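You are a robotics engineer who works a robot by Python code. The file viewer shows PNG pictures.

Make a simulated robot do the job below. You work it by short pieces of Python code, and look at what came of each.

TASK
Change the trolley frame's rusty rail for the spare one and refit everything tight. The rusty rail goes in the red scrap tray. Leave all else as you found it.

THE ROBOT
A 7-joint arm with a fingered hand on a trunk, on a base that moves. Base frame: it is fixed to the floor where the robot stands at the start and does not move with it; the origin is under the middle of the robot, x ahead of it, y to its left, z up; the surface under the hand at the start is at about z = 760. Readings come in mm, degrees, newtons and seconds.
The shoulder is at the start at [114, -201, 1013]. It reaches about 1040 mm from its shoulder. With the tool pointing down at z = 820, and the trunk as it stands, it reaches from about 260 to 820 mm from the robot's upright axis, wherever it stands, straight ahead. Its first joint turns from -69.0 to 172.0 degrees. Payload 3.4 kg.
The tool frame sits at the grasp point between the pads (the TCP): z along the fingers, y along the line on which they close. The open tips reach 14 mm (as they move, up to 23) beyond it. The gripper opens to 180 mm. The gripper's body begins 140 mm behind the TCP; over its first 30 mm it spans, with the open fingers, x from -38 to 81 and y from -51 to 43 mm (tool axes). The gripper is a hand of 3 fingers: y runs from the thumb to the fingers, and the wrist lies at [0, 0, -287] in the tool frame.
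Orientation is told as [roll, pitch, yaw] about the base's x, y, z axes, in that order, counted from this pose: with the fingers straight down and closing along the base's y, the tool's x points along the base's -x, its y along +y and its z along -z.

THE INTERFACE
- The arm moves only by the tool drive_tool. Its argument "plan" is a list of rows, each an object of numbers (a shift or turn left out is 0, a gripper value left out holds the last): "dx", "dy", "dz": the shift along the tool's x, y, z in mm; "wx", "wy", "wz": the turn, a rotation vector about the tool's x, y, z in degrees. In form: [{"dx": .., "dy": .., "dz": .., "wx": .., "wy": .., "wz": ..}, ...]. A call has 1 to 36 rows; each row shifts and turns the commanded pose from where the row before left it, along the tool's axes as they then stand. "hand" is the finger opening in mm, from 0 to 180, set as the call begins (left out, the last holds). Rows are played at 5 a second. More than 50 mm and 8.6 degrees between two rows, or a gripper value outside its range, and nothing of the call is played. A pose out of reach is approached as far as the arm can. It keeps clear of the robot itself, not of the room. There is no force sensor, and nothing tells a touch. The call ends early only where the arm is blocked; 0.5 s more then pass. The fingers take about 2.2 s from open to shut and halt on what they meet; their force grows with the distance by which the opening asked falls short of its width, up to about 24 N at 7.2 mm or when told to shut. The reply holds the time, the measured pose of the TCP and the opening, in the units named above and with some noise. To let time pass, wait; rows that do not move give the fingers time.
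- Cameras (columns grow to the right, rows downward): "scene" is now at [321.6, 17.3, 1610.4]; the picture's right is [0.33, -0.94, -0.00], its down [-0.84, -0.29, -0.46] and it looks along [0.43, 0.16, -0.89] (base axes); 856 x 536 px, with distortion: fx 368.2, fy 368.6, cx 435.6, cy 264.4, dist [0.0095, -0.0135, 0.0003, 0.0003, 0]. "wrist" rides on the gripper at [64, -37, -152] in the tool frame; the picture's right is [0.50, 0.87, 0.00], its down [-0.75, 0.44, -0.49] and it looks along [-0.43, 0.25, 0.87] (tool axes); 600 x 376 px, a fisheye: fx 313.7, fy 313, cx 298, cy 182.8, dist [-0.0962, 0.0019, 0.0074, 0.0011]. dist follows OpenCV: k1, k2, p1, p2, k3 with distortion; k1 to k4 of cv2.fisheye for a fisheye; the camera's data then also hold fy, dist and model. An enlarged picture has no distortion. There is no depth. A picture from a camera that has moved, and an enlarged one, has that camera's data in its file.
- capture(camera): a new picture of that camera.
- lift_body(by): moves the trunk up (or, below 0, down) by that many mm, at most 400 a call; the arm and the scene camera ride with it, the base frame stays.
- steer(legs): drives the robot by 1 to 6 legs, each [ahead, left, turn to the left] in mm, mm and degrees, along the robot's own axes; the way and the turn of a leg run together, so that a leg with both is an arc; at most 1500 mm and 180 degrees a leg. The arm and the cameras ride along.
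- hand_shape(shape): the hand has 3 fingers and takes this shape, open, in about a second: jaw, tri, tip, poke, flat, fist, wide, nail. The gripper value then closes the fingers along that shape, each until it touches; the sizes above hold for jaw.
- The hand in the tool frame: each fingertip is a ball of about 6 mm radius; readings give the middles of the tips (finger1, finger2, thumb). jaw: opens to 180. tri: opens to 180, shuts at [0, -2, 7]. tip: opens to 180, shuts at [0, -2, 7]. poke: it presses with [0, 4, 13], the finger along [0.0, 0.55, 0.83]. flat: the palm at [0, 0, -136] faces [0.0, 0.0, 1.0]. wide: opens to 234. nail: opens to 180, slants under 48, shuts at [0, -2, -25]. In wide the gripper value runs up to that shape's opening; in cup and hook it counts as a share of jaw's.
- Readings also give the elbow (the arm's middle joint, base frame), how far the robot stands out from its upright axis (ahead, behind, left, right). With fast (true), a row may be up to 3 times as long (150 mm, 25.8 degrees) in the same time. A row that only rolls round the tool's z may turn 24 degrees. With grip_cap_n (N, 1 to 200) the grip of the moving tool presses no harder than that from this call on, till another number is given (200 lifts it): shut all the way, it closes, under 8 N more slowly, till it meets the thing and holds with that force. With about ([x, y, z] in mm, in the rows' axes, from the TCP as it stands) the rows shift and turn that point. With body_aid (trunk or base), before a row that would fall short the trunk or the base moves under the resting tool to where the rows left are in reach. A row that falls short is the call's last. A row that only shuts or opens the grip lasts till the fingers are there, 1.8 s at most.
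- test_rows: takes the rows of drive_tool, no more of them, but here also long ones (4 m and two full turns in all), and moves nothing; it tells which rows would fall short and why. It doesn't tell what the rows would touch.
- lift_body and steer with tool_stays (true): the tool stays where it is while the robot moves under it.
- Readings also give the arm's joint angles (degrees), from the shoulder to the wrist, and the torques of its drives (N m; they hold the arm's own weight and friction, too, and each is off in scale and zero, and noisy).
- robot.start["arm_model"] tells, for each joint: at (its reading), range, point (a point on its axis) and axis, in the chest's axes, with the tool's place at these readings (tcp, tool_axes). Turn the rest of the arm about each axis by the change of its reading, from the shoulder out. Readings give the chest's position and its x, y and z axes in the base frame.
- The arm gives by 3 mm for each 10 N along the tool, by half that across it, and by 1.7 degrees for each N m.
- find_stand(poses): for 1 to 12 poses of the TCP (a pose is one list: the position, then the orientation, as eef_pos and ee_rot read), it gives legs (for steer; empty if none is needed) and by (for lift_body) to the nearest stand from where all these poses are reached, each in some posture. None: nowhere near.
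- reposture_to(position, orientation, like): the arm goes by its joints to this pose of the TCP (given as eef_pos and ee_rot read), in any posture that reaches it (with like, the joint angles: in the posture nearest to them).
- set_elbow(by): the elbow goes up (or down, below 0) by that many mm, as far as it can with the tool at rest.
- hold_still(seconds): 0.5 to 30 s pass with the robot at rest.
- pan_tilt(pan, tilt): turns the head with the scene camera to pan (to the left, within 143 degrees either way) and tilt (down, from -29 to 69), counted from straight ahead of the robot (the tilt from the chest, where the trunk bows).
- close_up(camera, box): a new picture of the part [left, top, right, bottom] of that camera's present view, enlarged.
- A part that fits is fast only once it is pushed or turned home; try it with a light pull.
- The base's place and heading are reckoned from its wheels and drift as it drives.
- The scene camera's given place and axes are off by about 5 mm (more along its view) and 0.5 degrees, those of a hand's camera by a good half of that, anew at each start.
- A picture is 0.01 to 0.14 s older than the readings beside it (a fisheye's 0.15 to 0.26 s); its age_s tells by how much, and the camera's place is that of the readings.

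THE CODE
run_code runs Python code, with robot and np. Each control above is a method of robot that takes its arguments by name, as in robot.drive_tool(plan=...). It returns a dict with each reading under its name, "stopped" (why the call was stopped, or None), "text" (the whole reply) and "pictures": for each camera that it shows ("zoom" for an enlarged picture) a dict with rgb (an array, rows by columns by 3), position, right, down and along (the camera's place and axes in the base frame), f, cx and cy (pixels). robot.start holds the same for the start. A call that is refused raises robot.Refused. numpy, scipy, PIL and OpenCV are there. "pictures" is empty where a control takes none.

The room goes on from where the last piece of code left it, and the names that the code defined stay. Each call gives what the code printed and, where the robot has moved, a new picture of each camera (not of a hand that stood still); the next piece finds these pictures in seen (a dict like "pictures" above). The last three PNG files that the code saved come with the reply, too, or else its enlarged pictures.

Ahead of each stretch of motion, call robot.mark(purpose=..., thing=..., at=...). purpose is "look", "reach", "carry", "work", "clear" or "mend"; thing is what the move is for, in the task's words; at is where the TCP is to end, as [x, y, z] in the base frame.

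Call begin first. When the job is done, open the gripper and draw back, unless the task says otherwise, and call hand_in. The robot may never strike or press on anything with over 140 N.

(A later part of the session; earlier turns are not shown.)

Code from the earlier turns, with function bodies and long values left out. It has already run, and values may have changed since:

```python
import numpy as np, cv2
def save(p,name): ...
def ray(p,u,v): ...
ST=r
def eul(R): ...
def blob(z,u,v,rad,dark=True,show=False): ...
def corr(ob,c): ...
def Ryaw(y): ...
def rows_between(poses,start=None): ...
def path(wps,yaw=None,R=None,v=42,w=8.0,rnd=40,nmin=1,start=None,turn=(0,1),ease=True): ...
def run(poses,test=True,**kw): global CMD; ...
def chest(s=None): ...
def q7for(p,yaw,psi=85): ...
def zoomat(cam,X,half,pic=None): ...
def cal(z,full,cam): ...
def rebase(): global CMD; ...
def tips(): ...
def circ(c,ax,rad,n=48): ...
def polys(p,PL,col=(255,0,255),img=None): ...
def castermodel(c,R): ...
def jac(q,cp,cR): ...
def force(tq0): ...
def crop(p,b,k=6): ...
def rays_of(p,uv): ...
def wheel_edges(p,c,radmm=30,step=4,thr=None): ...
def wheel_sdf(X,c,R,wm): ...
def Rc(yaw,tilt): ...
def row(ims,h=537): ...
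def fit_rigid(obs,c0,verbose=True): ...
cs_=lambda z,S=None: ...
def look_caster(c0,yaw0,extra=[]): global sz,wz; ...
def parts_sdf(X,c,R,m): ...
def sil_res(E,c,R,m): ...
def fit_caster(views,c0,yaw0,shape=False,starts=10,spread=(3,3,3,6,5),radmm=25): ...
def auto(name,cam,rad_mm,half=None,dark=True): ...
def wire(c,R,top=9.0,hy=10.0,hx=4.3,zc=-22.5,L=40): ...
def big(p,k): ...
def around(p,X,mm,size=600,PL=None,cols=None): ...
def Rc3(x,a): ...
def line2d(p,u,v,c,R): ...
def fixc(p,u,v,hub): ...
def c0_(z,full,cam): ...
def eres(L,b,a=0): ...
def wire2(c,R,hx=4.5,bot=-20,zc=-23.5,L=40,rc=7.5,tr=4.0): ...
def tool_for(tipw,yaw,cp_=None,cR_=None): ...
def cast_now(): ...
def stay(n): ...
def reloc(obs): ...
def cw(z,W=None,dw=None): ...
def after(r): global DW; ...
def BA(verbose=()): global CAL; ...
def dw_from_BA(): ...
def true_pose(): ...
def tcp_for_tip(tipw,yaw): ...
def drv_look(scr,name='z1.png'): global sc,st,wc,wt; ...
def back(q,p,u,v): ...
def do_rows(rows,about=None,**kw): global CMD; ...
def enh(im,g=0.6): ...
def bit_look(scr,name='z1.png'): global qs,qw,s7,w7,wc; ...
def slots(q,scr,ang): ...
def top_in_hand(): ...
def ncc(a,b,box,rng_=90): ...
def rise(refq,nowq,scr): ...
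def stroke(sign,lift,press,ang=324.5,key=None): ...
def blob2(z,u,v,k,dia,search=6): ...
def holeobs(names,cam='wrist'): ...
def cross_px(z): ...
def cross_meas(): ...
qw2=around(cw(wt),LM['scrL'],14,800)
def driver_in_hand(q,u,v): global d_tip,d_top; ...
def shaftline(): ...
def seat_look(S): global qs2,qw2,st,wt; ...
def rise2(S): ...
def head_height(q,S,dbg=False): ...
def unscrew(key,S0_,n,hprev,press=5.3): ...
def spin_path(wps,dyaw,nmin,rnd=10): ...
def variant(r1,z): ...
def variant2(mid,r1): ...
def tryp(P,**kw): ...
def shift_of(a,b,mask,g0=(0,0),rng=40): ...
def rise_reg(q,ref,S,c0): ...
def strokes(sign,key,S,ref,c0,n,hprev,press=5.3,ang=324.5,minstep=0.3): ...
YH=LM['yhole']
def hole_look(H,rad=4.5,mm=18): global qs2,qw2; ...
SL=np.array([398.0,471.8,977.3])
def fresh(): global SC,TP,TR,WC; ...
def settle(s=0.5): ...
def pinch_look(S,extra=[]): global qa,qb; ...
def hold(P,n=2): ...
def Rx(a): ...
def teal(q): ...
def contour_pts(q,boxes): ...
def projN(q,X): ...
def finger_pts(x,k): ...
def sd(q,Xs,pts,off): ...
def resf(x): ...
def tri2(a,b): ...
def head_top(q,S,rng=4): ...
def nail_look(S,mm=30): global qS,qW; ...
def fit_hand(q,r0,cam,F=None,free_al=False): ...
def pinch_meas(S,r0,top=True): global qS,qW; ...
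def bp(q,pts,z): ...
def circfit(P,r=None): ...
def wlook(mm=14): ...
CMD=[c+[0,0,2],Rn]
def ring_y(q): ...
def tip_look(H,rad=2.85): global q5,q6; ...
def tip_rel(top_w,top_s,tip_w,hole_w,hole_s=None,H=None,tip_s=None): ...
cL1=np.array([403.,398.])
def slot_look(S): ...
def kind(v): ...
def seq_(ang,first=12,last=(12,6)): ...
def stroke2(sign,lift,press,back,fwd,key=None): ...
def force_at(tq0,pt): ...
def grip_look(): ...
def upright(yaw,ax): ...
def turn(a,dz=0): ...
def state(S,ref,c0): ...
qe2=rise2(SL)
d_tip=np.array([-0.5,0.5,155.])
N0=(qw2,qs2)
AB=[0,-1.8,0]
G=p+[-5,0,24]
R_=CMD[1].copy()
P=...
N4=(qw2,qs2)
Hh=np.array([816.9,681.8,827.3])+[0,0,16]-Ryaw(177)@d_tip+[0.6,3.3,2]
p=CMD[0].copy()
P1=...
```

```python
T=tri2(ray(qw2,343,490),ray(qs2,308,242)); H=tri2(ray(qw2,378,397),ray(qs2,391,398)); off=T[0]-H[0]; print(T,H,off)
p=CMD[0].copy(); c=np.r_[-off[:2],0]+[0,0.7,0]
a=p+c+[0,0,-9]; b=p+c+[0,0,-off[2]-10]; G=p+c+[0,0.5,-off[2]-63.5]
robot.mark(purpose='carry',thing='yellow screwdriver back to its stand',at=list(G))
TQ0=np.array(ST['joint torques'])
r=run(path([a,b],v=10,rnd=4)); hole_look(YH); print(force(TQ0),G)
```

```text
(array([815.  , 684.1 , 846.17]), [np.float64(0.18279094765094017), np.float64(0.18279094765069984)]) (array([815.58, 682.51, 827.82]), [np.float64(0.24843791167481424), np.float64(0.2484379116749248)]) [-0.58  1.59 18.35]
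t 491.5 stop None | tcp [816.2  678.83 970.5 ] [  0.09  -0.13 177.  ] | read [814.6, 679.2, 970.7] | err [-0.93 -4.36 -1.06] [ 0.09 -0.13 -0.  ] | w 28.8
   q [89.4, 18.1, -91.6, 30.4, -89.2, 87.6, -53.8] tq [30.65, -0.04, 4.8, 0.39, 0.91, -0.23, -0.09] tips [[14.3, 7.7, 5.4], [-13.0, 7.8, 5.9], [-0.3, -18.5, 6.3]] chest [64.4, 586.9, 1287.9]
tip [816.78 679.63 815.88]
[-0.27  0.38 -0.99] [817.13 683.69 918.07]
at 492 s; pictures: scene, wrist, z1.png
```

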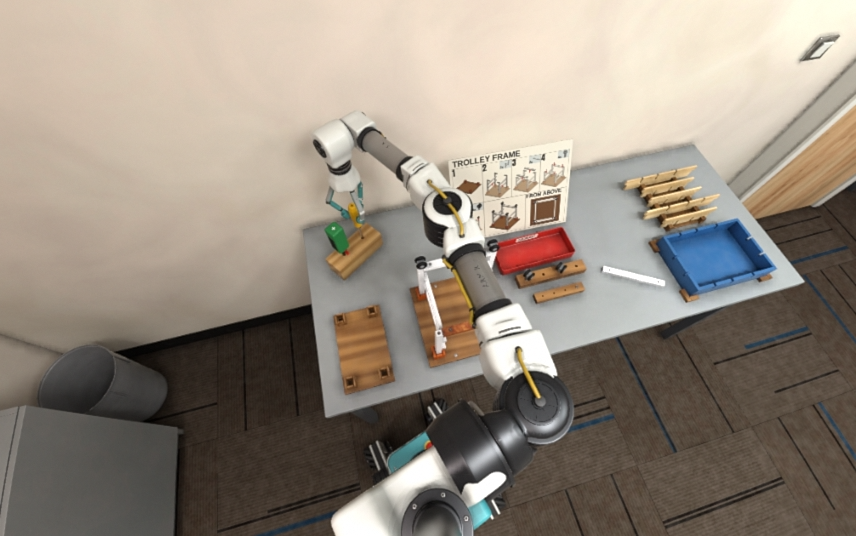

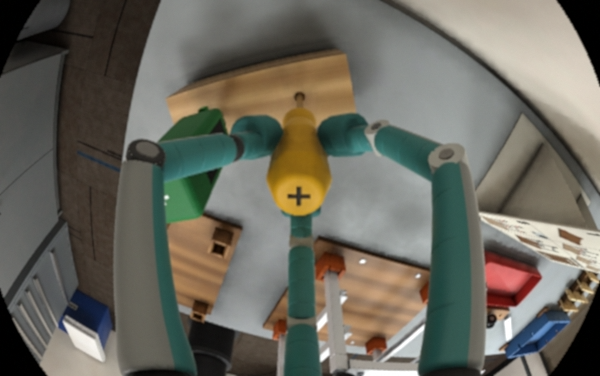

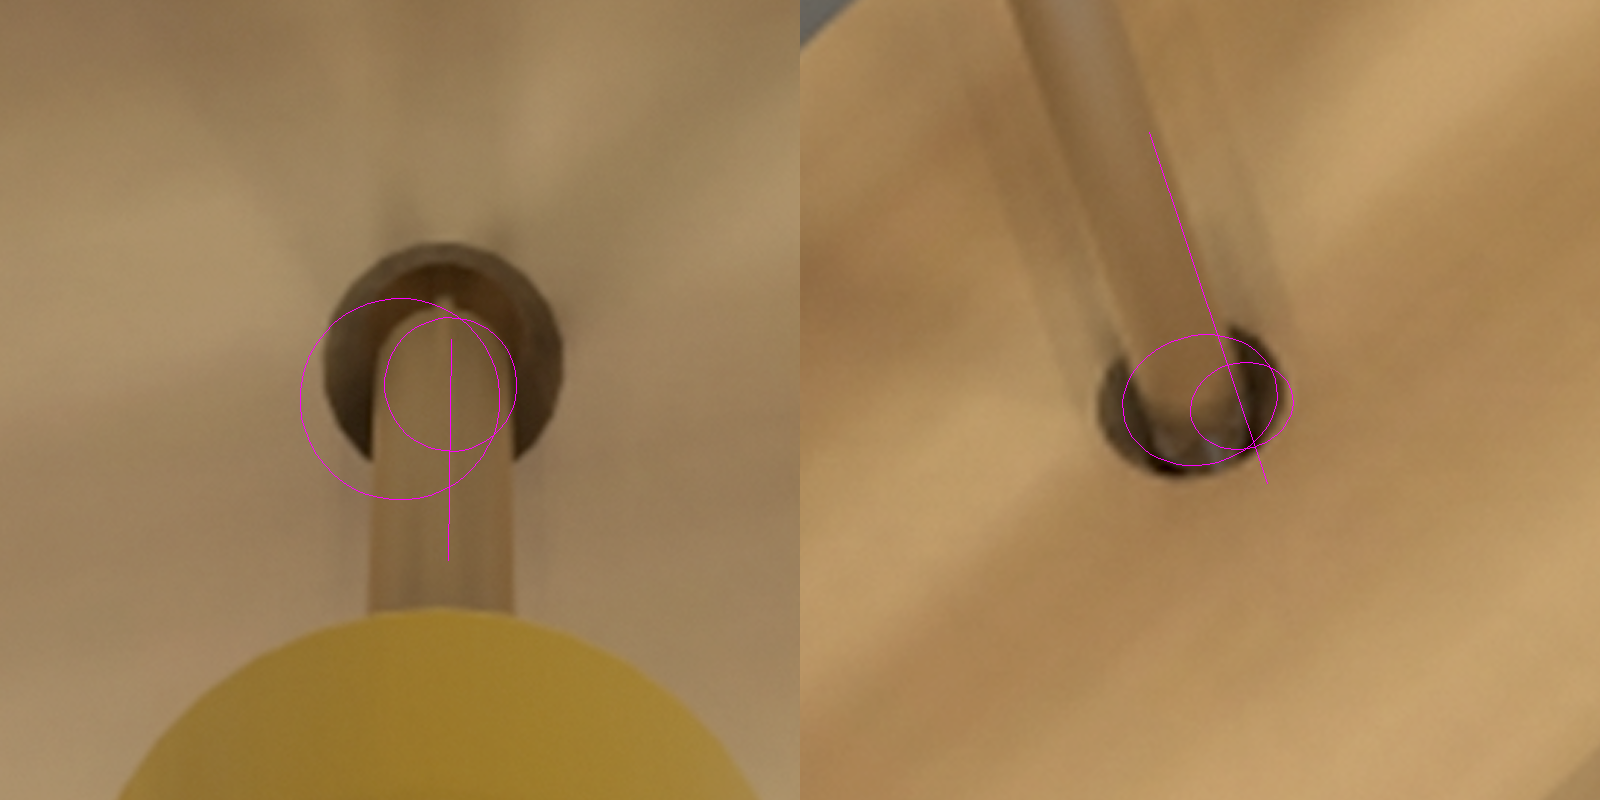

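```python
G=np.array([817.6,683.9,918.0])
r=run(path([G],v=22)); print(force(TQ0),top_in_hand())
p=CMD[0].copy(); M=np.array([715,575,1075.])
robot.mark(purpose='clear',thing='yellow screwdriver',at=list(M))
r=robot.drive_tool(plan=[{}],hand=54)
r=run(path([p+[0,0,105],M],v=45,rnd=35))
G=np.array([400.3,472.0,964.])
robot.mark(purpose='reach',thing='left screw',at=list(G))
r=robot.hand_shape(shape='nail')
P=hold(path([[600,430,1075],[440,465,1040],G+[0,0,22],G],v=45,rnd=[50,50,15]),2)
r=run(P,hand=17)
pinch_meas(SL,14)
```

```text
t 492.8 stop None | tcp [814.71 680.91 917.23] [  0.07  -0.26 176.91] | read [813.2, 681.5, 917.8] | err [-2.89 -2.99 -0.77] [ 0.07 -0.26 -0.09] | w 28.7
   q [85.2, 16.8, -91.9, 27.8, -89.6, 83.4, -55.0] tq [30.56, 1.21, 4.37, 0.62, 0.88, -0.24, -0.06] tips [[14.3, 7.7, 5.4], [-13.4, 6.8, 5.4], [0.3, -19.5, 6.2]] chest [64.3, 587.0, 1287.9]
[-0.19  0.19 -1.36] (array([  0.42,  -2.89, -36.73]), np.float64(-28.67228102003008))
t 497.1 stop None | tcp [ 714.16  574.   1074.95] [  0.05  -0.19 176.86] | read [713.5, 571.9, 1075.3] | err [-0.84 -1.   -0.05] [ 0.05 -0.19 -0.14] | w 55.2
   q [99.1, 44.7, -91.5, 74.3, -85.8, 95.7, -36.3] tq [24.36, -1.5, 8.08, -0.35, 0.8, -0.21, -0.14] tips [[28.7, 16.8, 6.3], [-29.7, 17.5, 7.3], [0.3, -33.4, 6.4]] chest [64.0, 586.0, 1287.2]
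t 501.4 stop None | tcp [397.13 470.24 966.18] [ -0.02  -0.18 176.9 ] | read [395.9, 470.7, 966.0] | err [-3.17 -1.76  2.18] [-0.02 -0.18 -0.1 ] | w 16.3
   q [89.3, 74.0, -95.2, 139.1, -95.5, 86.1, -0.8] tq [12.2, 1.23, 5.93, 1.71, 0.77, -0.22, -0.06] tips [[12.0, 7.8, -24.9], [-12.6, 8.0, -24.5], [0.0, -15.4, -25.5]] chest [61.1, 585.0, 1290.2]
fit [ 0.22 -2.48 13.61 73.06] [-1.68 -0.19 14.9  72.99] | balls [398.59 471.17 989.18] 0.44 | top [397.76 470.83 977.63] 0.51 | balls-top [ 0.83  0.34 11.55]
at 501 s; pictures: scene, wrist, z1.png
```

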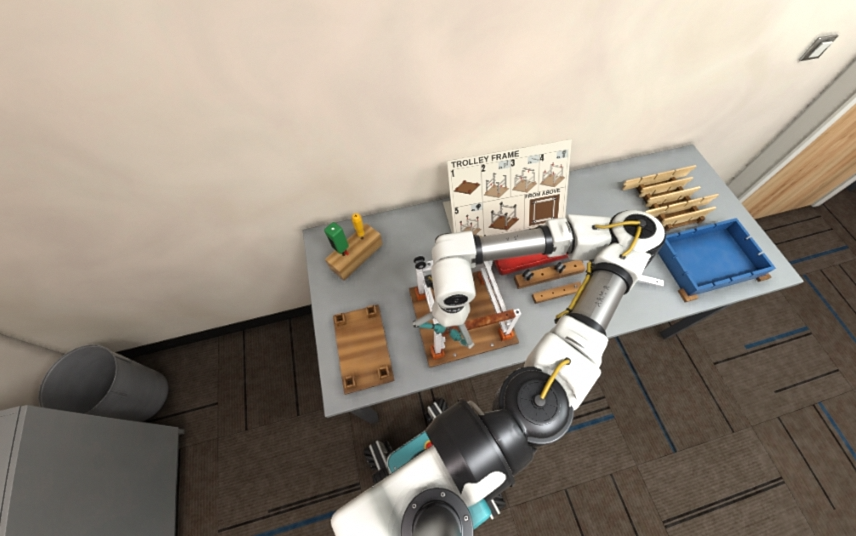

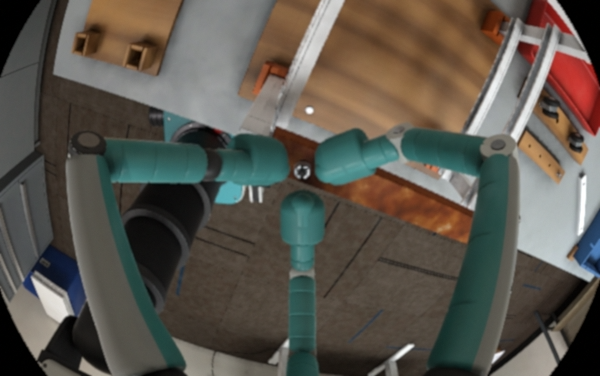

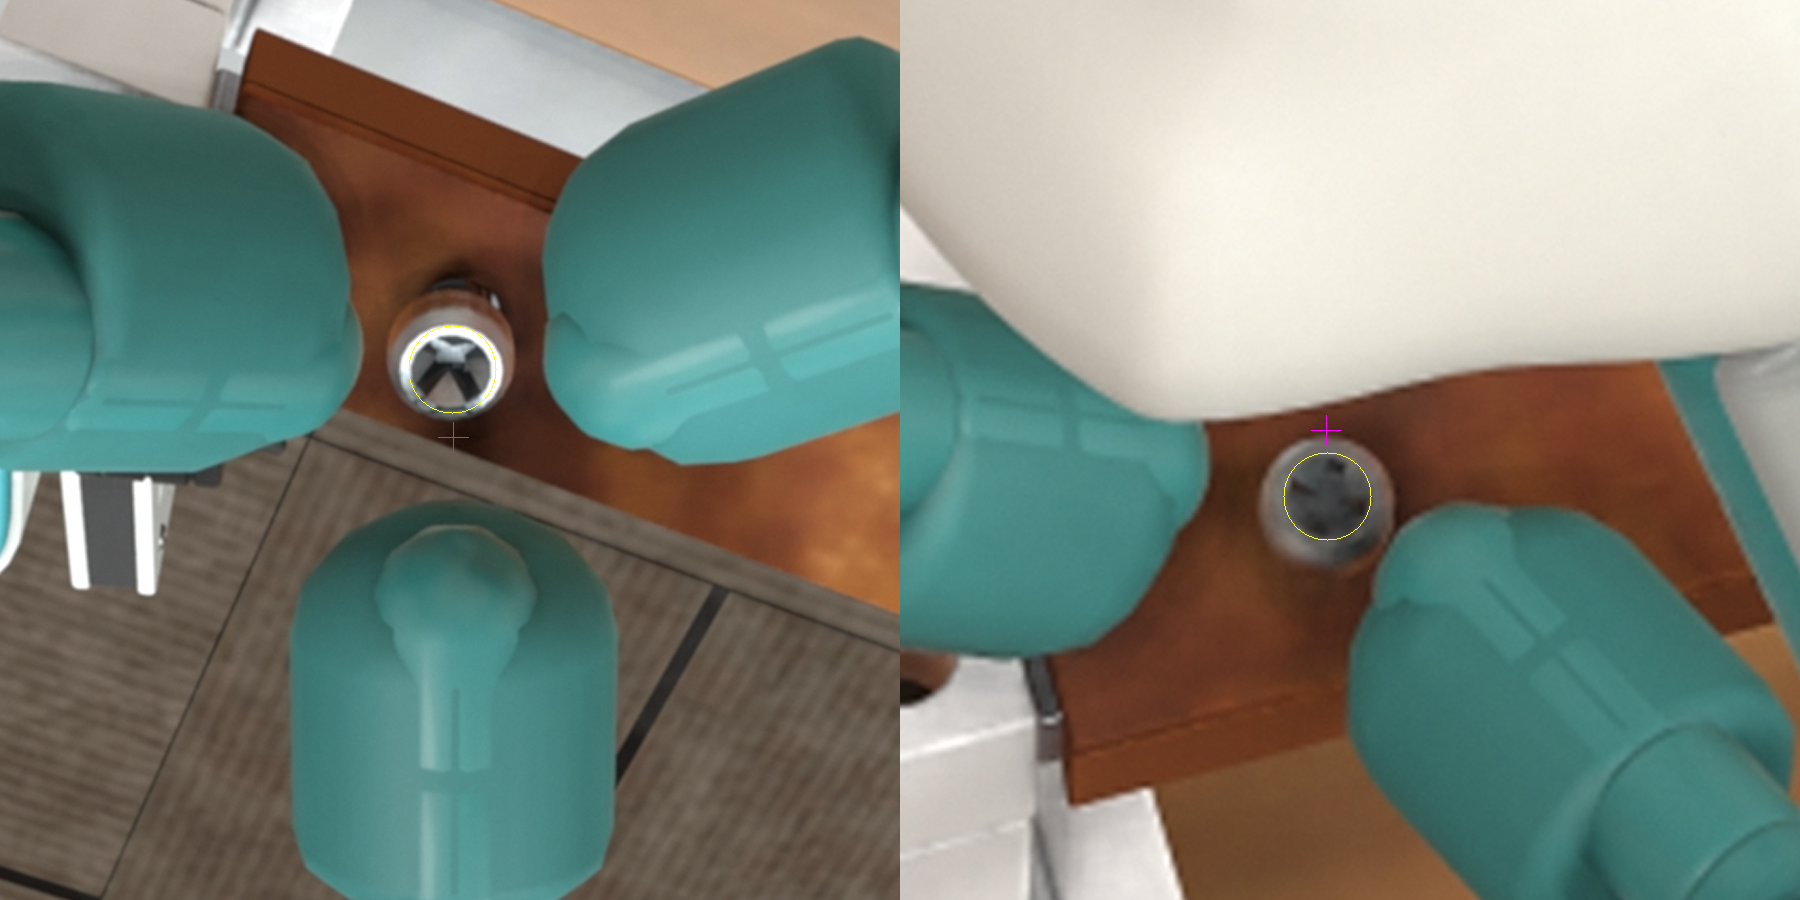

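```python
TQ0=np.array(ST['joint torques'])
G=np.array([CMD[0][0]-0.8,CMD[0][1]-0.3,950.8])
robot.mark(purpose='reach',thing='left screw',at=list(G))
r=run(hold(path([G+[0,0,7],G],v=5,rnd=2),2))
pinch_meas(SL,14.2); print(force(TQ0))
```

```text
t 502.6 stop None | tcp [397.03 471.79 953.6 ] [  0.05  -0.15 176.96] | read [396.0, 470.7, 953.7] | err [-2.47  0.09  2.8 ] [ 0.05 -0.15 -0.04] | w 16.8
   q [87.7, 73.9, -96.0, 138.9, -97.6, 84.9, -0.6] tq [11.89, 1.62, 5.42, 2.1, 0.9, -0.14, -0.12] tips [[12.0, 7.8, -24.9], [-12.6, 8.0, -24.5], [-0.5, -13.9, -24.9]] chest [61.1, 585.1, 1290.2]
fit [ 0.3  -2.4  14.36 73.02] [ 0.25  0.22 15.09 72.99] | balls [397.9  471.54 975.33] 0.3 | top [398.18 471.62 976.62] 0.52 | balls-top [-0.28 -0.07 -1.28]
[-0.74 -0.26 -0.93]
at 503 s; pictures: scene, wrist, z1.png
```

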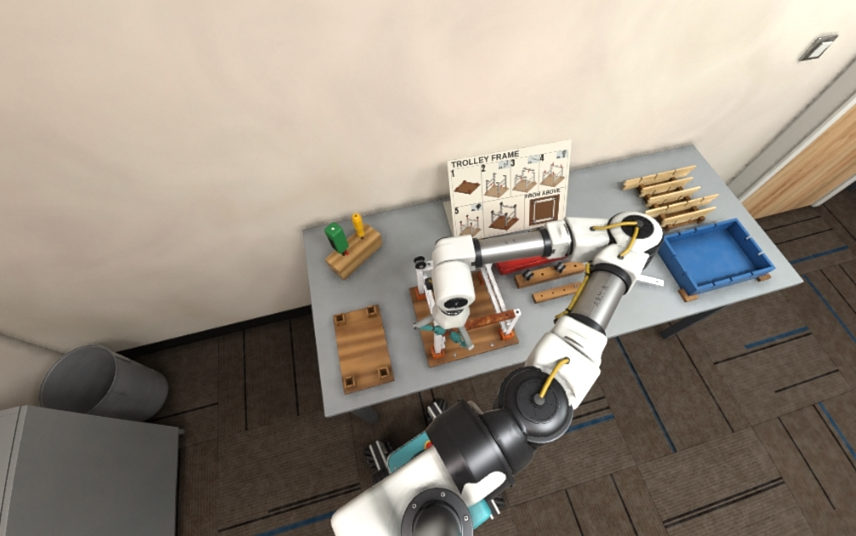

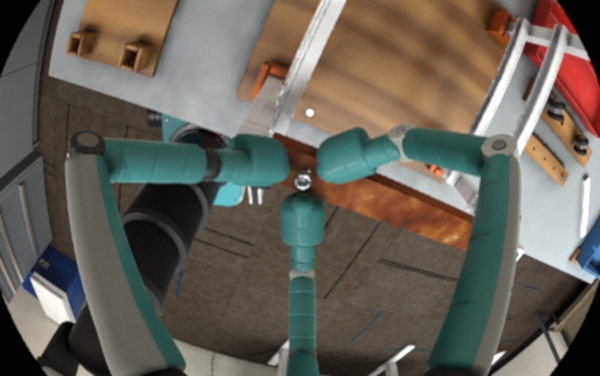

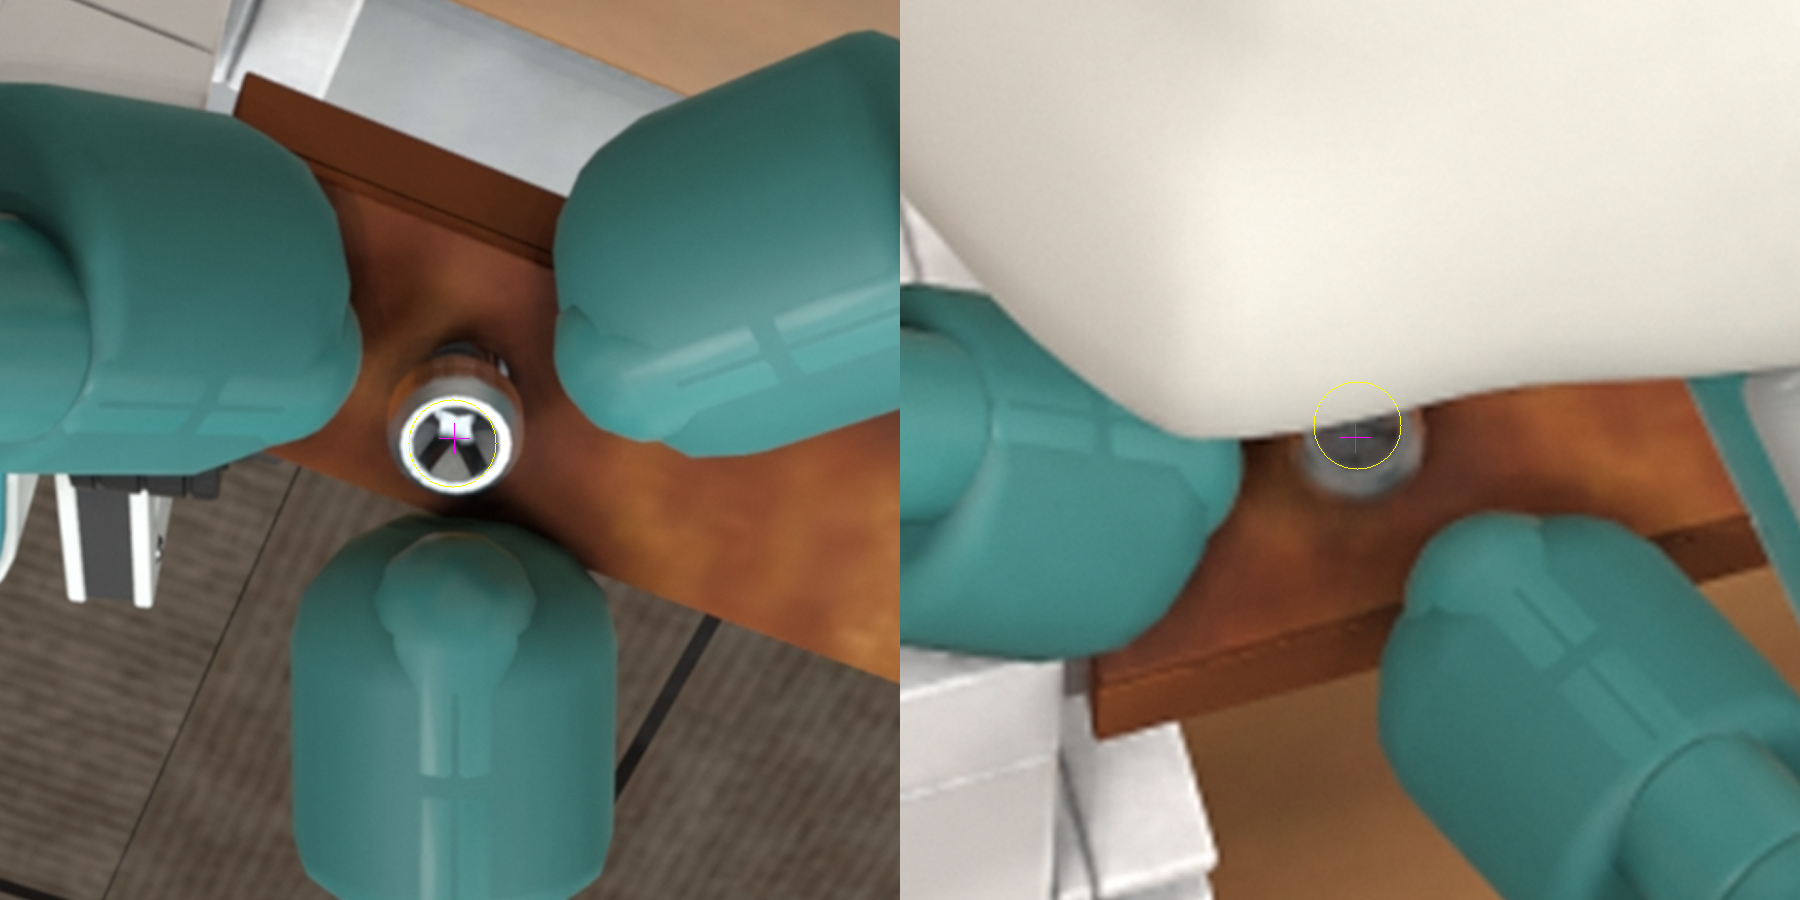

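```python
G=CMD[0]+[0.2,0,-0.7]
robot.mark(purpose='reach',thing='left screw',at=list(G))
r=run(hold(path([G]),3),hand=0,grip_cap_n=2)
qa=wlook(); print(ring_y(qa),force(TQ0))
G=CMD[0]+[0,0,7]
robot.mark(purpose='work',thing='left screw',at=list(G))
r=run(hold(path([G],yaw=187,v=1.8,ease=False),1))
qb=wlook(); print(ring_y(qb)); save(np.hstack([qa['rgb'],qb['rgb']]),'z1.png')
```

```text
t 504.2 stop None | tcp [397.22 471.64 953.09] [  0.02  -0.16 176.98] | read [396.2, 470.5, 953.2] | err [-2.48 -0.06  2.99] [ 0.02 -0.16 -0.02] | w 7.5
   q [87.6, 74.0, -96.0, 138.8, -97.6, 84.8, -0.8] tq [11.38, 1.4, 4.98, 1.53, 0.72, -0.02, -0.09] tips [[8.5, 5.0, -24.8], [-8.0, 3.6, -25.1], [-0.1, -9.6, -26.0]] chest [60.8, 585.3, 1290.2]
(np.float64(242.0), np.float64(321.0), 2253) [-0.44 -0.68 -2.74]
t 505.6 stop None | tcp [396.99 469.6  958.41] [   0.07    0.13 -173.32] | read [397.9, 469.5, 957.7] | err [-2.71 -2.1   1.31] [ 0.07  0.13 -0.32] | w 6.3
   q [88.0, 74.2, -95.3, 139.2, -96.9, 85.5, -10.5] tq [12.24, 0.62, 5.85, 1.82, 0.92, -0.03, -0.09] tips [[8.9, 3.6, -25.8], [-7.4, 4.4, -26.3], [0.5, -8.2, -26.0]] chest [61.2, 585.2, 1290.2]
(np.float64(173.0), np.float64(321.9), 720)
at 506 s; pictures: scene, wrist, z1.png
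```

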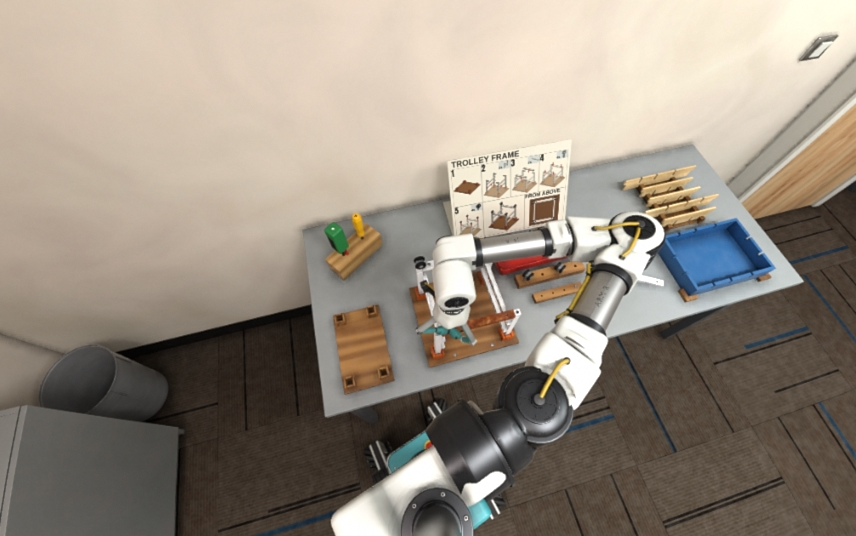

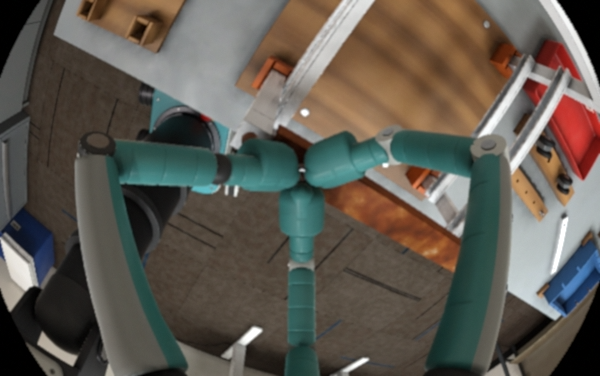

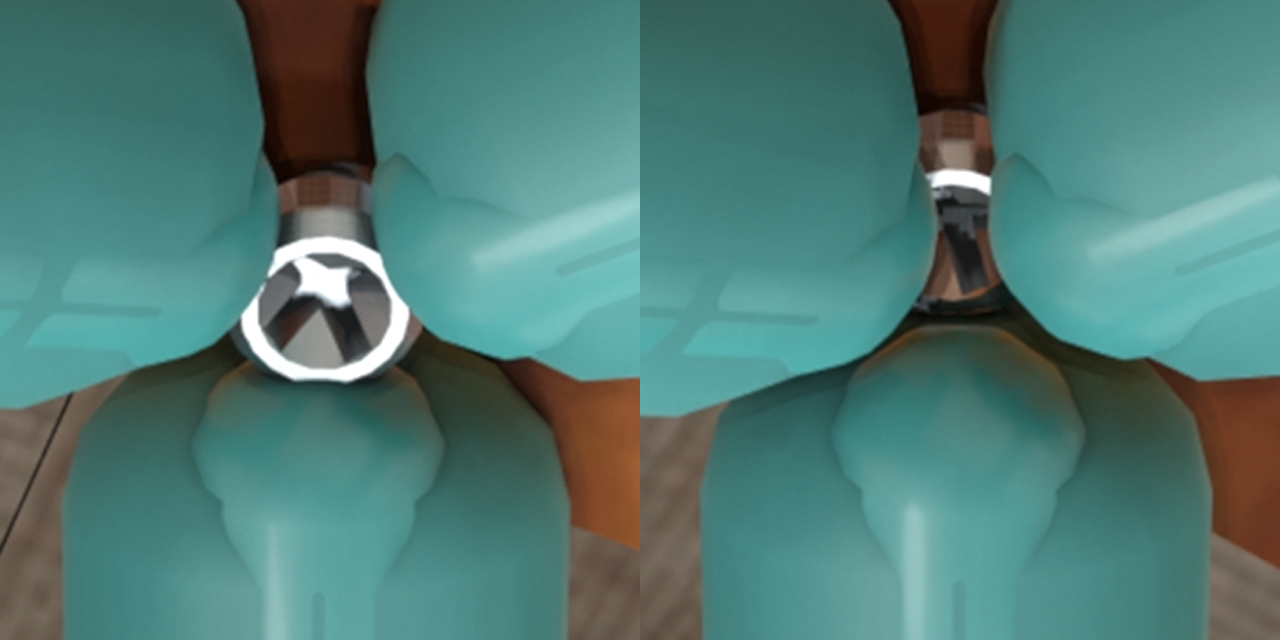

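```python
G=CMD[0]+[0,0,6]
robot.mark(purpose='mend',thing='left screw',at=list(G))
r=run(hold(path([G],yaw=177,v=4),3),hand=17,grip_cap_n=200)
pinch_meas(SL,14.2)
qn3=rise2(SL); qw3=around(cw(zoomat('wrist',SL,30)),SL,14,800)
save(np.hstack([qe2['rgb'][100:700,100:700],N4[1]['rgb'][100:700,100:700],qn3['rgb'][100:700,100:700]]),'z2.png'); save(qw3['rgb'],'z3.png')
```

```text
t 506.7 stop None | tcp [396.47 470.62 965.08] [ -0.11  -0.14 176.78] | read [396.6, 471.1, 964.3] | err [-3.23 -1.08  1.98] [-0.11 -0.14 -0.22] | w 16.6
   q [92.5, 74.1, -98.2, 139.3, -95.0, 85.5, -0.5] tq [11.99, -0.49, 5.98, 1.13, 0.82, -0.15, -0.08] tips [[12.1, 7.2, -25.1], [-12.6, 6.7, -25.5], [0.2, -15.0, -24.8]] chest [60.6, 583.5, 1286.3]
fit [-0.26 -2.33 13.88 78.69] [-1.07 -0.06 14.9  72.99] | balls [397.57 471.35 988.02] 0.01 | top [398.04 471.47 977.57] 0.06 | balls-top [-0.46 -0.12 10.45]
at 507 s; pictures: scene, wrist, z1.png, z2.png, z3.png
```

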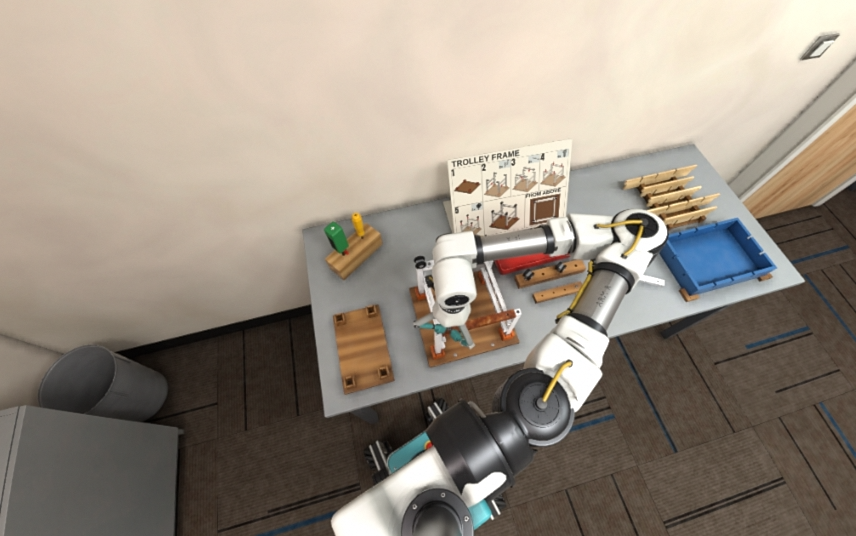

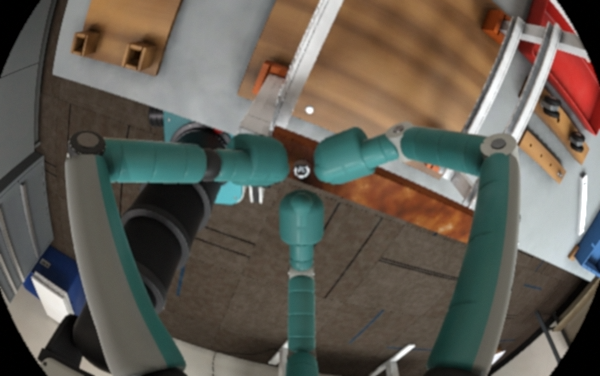

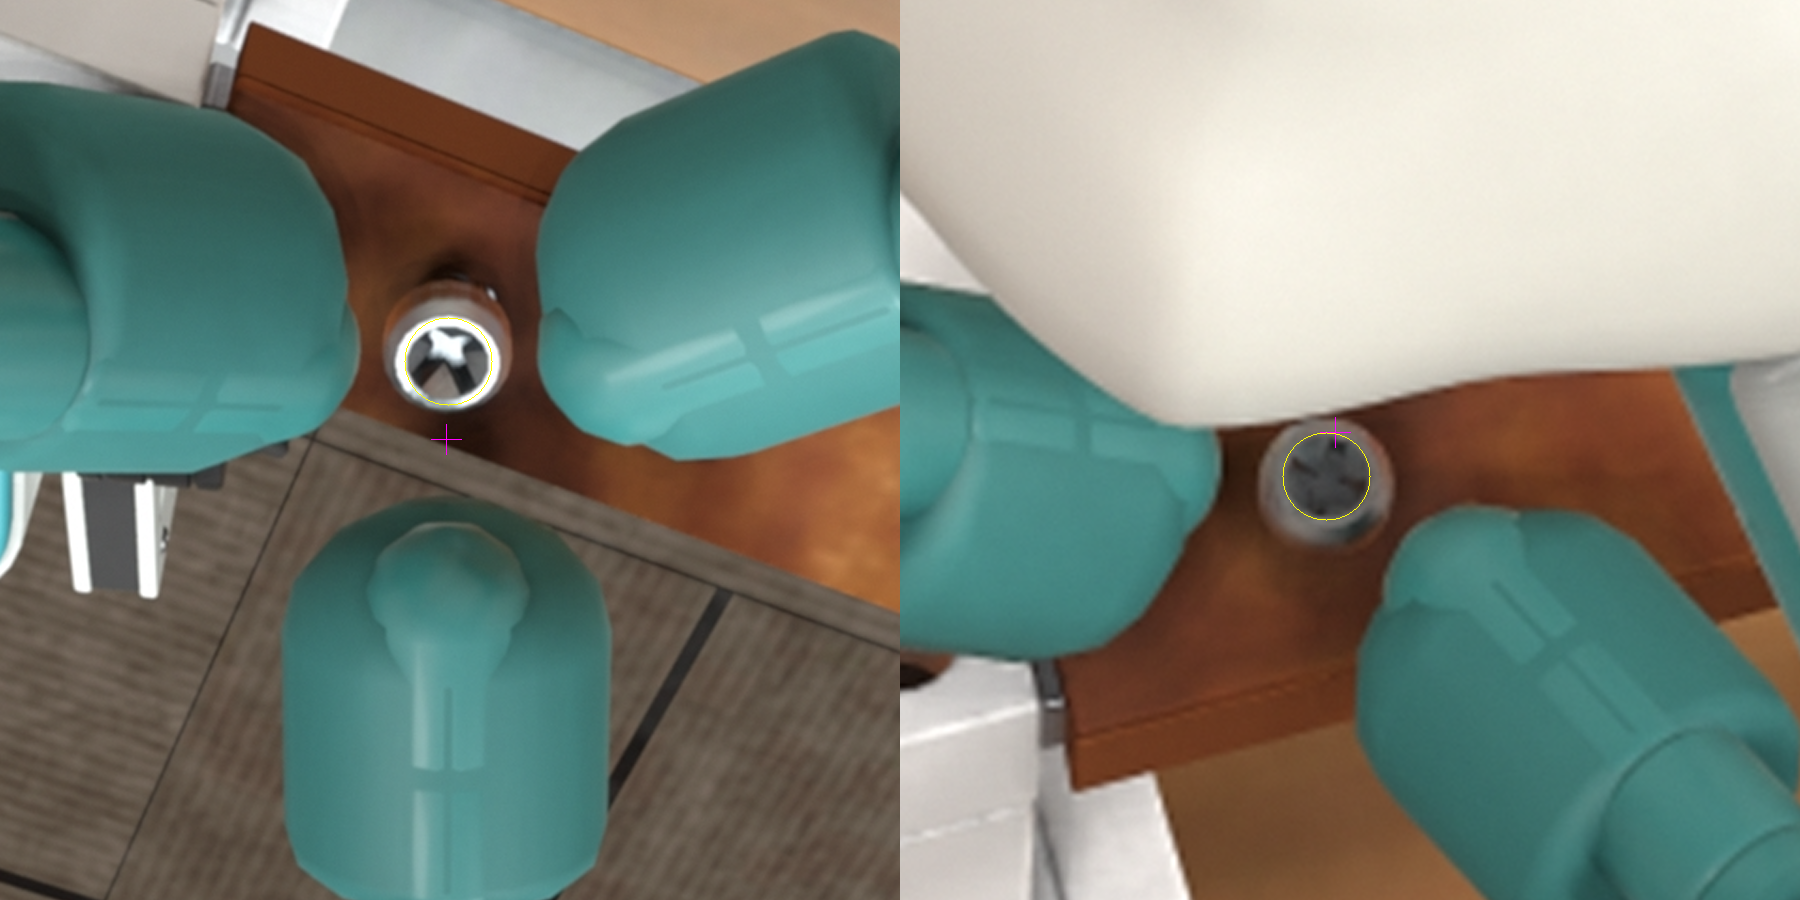

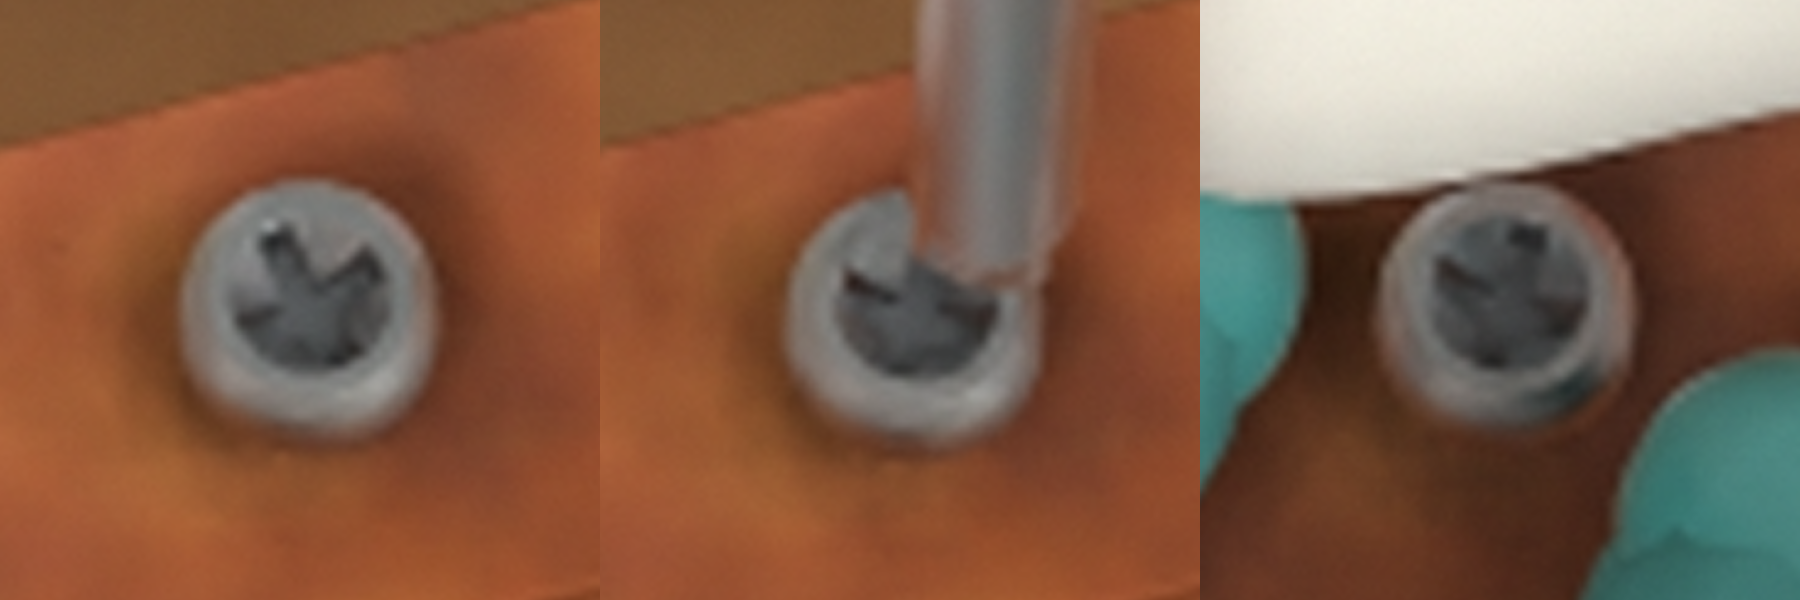

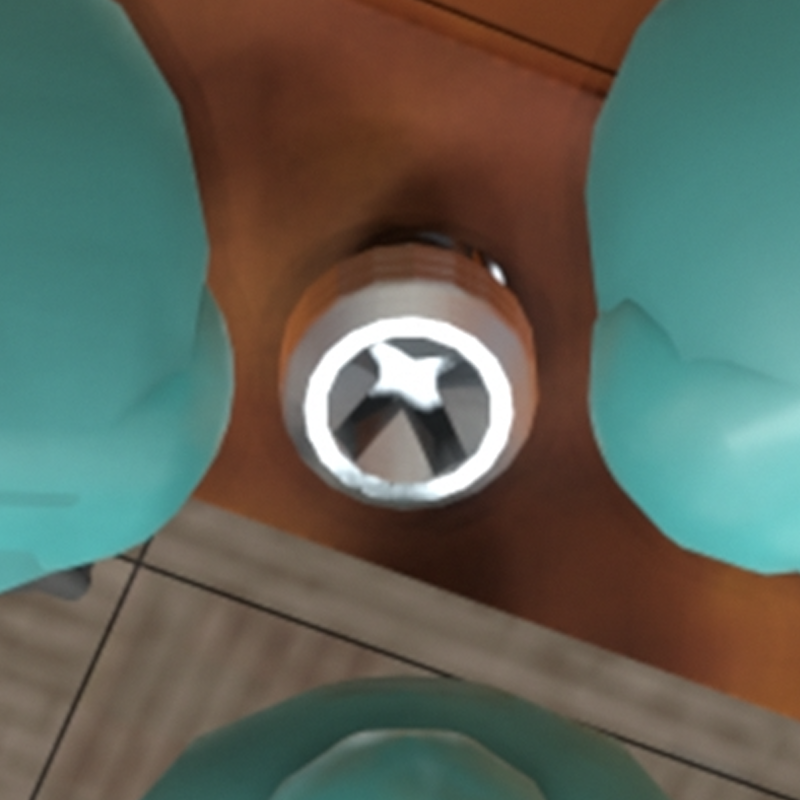

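```python
TQ0=np.array(ST['joint torques'])
G=np.array([CMD[0][0]+0.2,CMD[0][1]-0.1,950.0])
robot.mark(purpose='mend',thing='left screw',at=list(G))
r=run(hold(path([G+[0,0,7],G],v=5,rnd=2),1))
print(pinch_meas(SL,14.2))
r=run(hold(path([G]),3),hand=0,grip_cap_n=5)
qa=wlook(); print(ring_y(qa),force(TQ0))
r=do_rows([dict(wz=w) for w in (6,10,10,10,6)]+[{}]); after(r)
qb=wlook(); print(ring_y(qb),force(TQ0)); save(np.hstack([qa['rgb'],qb['rgb']]),'z1.png')
```

```text
t 508.3 stop None | tcp [397.19 471.38 953.5 ] [ -0.14  -0.08 176.71] | read [397.1, 469.9, 953.4] | err [-2.71 -0.22  3.5 ] [-0.14 -0.08 -0.29] | w 16.9
   q [91.0, 74.2, -98.8, 139.1, -96.8, 84.3, -0.6] tq [10.98, 0.96, 4.37, 1.55, 0.66, 0.08, -0.13] tips [[12.1, 7.2, -25.1], [-12.6, 6.7, -25.5], [-0.3, -13.6, -25.2]] chest [60.3, 583.9, 1286.4]
fit [ 0.22 -2.02 14.06 72.98] [ 0.21  0.39 14.97 72.99] | balls [397.74 471.03 975.51] 0.25 | top [398.31 471.78 976.94] 0.47 | balls-top [-0.56 -0.75 -1.42]
[-0.56 -0.75 -1.42]
t 509.3 stop None | tcp [397.68 471.1  952.09] [ -0.13   0.03 176.72] | read [396.5, 470.1, 953.2] | err [-2.22 -0.5   2.09] [-0.13  0.03 -0.28] | w 7.8
   q [91.0, 74.1, -98.9, 139.1, -96.9, 84.3, -0.6] tq [11.2, 0.4, 4.74, 0.95, 0.51, 0.17, -0.05] tips [[8.2, 5.1, -24.8], [-6.7, 4.2, -26.3], [-0.2, -9.4, -26.1]] chest [61.0, 584.3, 1285.9]
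(np.float64(233.0), np.float64(320.8), 1969) [ 0.07 -1.17 -3.97]
t 510.9 stop None | tcp [397.86 471.84 952.83] [  0.15  -0.03 135.06] | read [396.9, 470.6, 953.0] | err [-2.04  0.24  2.83] [ 0.15 -0.03  0.06] | w 7.0
   q [88.3, 73.9, -96.9, 138.6, -97.5, 84.6, 40.9] tq [12.22, 1.55, 5.08, 1.03, 0.3, 0.29, -0.05] tips [[8.2, 4.2, -24.9], [-6.7, 4.2, -26.3], [-0.2, -9.4, -26.1]] chest [60.0, 584.9, 1291.2]
(np.float64(254.0), np.float64(324.3), 1910) [ 0.93 -1.73 -2.6 ]
at 511 s; pictures: scene, wrist, z1.png
```

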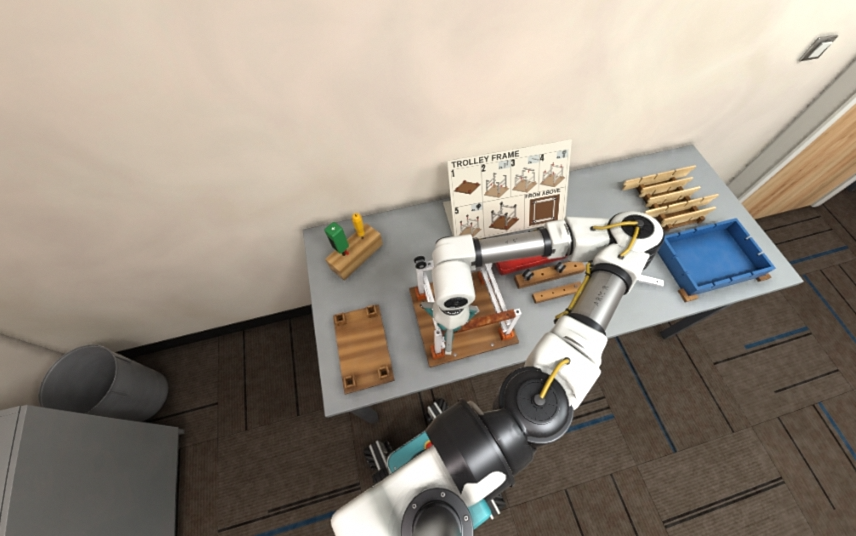

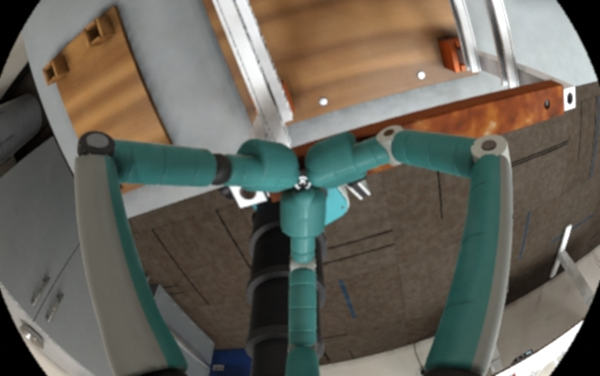

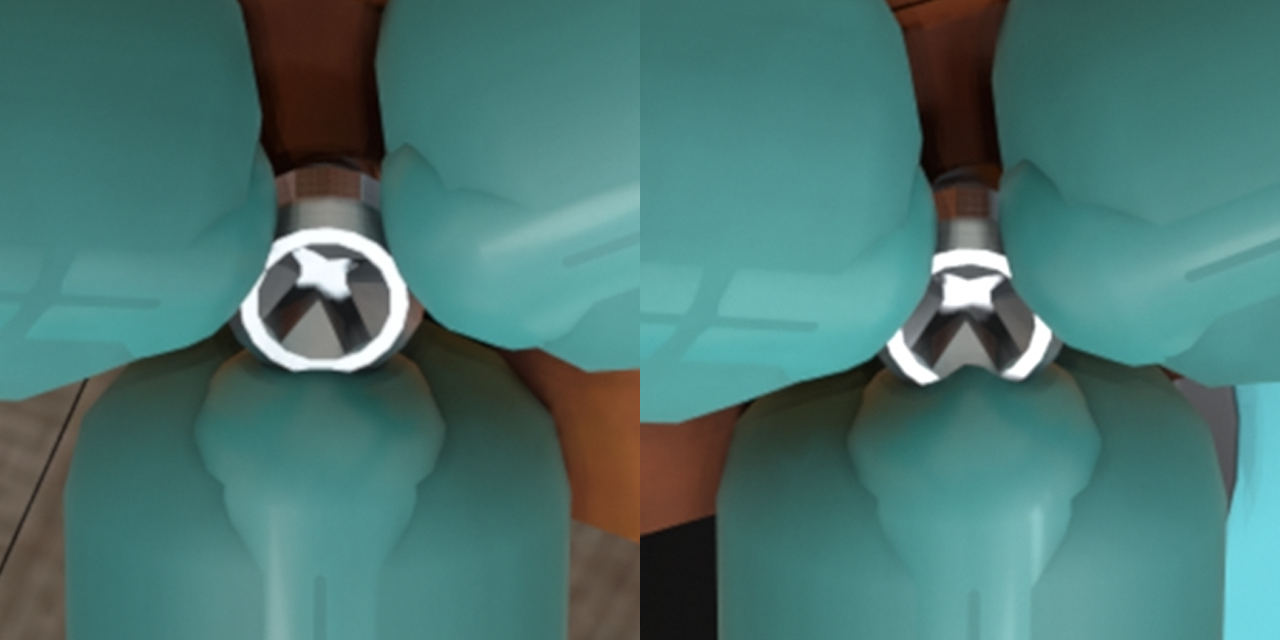

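```python
import inspect
print(AB, CMD[0], eul(CMD[1]), TP)
print('screw in tool frame', CMD[1].T@(SL-CMD[0]), TR.T@(SL-TP))
q0=wlook(); print(ring_y(q0)); save(q0['rgb'],'z1.png') if False else None
from PIL import Image
Image.fromarray(q0['rgb']).save('z1.png')
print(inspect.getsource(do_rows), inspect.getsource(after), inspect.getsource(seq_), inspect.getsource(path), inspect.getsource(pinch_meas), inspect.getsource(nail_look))
```

```text
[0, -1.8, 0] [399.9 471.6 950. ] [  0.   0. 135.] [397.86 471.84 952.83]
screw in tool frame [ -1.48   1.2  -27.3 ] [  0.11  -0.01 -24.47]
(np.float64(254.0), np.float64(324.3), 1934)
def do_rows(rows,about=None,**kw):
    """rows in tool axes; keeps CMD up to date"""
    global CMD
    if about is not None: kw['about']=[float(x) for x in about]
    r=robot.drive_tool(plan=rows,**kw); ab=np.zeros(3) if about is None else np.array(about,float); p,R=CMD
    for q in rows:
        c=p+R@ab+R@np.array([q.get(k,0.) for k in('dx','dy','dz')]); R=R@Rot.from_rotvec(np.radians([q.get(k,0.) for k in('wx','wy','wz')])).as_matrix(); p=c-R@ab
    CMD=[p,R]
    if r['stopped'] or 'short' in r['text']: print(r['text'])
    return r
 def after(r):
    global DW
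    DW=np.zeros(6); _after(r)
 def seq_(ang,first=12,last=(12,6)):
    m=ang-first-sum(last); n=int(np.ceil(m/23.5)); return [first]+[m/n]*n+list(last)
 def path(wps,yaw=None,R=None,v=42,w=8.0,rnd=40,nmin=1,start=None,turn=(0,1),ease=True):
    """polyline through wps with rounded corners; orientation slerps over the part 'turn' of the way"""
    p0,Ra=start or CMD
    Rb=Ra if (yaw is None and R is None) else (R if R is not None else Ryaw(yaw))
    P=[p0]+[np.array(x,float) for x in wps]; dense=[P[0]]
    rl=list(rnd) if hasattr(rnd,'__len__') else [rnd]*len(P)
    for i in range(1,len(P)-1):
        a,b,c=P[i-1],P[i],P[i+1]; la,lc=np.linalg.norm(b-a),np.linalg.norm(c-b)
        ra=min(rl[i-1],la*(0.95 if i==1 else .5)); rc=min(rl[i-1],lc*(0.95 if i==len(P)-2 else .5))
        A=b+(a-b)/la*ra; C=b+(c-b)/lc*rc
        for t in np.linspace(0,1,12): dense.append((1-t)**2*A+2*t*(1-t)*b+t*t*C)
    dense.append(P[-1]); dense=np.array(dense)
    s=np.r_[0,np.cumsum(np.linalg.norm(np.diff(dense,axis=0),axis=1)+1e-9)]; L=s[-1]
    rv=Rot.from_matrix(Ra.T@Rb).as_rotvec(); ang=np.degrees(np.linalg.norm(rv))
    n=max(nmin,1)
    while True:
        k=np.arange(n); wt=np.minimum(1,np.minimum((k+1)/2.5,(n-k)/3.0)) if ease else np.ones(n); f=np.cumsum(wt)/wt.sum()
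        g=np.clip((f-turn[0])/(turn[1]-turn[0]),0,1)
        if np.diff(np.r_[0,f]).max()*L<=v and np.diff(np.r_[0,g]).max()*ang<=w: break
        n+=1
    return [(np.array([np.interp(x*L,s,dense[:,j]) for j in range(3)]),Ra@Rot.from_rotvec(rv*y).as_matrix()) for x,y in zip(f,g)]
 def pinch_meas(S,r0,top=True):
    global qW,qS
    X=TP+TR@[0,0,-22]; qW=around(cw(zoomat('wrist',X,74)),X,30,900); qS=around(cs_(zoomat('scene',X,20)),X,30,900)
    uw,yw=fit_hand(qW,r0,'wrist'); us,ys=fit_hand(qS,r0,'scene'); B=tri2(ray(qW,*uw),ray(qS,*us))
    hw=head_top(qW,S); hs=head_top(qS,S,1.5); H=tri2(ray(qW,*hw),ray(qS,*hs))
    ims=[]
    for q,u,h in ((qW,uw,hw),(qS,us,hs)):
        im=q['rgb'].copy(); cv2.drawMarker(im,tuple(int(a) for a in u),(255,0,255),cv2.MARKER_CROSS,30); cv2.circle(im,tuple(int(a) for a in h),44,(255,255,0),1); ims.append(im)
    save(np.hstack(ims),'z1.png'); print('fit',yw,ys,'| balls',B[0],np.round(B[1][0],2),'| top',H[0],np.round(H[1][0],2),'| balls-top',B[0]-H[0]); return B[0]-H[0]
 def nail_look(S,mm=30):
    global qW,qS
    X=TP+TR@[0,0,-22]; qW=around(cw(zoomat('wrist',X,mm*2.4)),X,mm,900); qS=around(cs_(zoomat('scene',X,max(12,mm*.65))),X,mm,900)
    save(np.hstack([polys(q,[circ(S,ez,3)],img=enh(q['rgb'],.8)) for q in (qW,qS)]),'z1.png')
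at 511 s; pictures: z1.png
```

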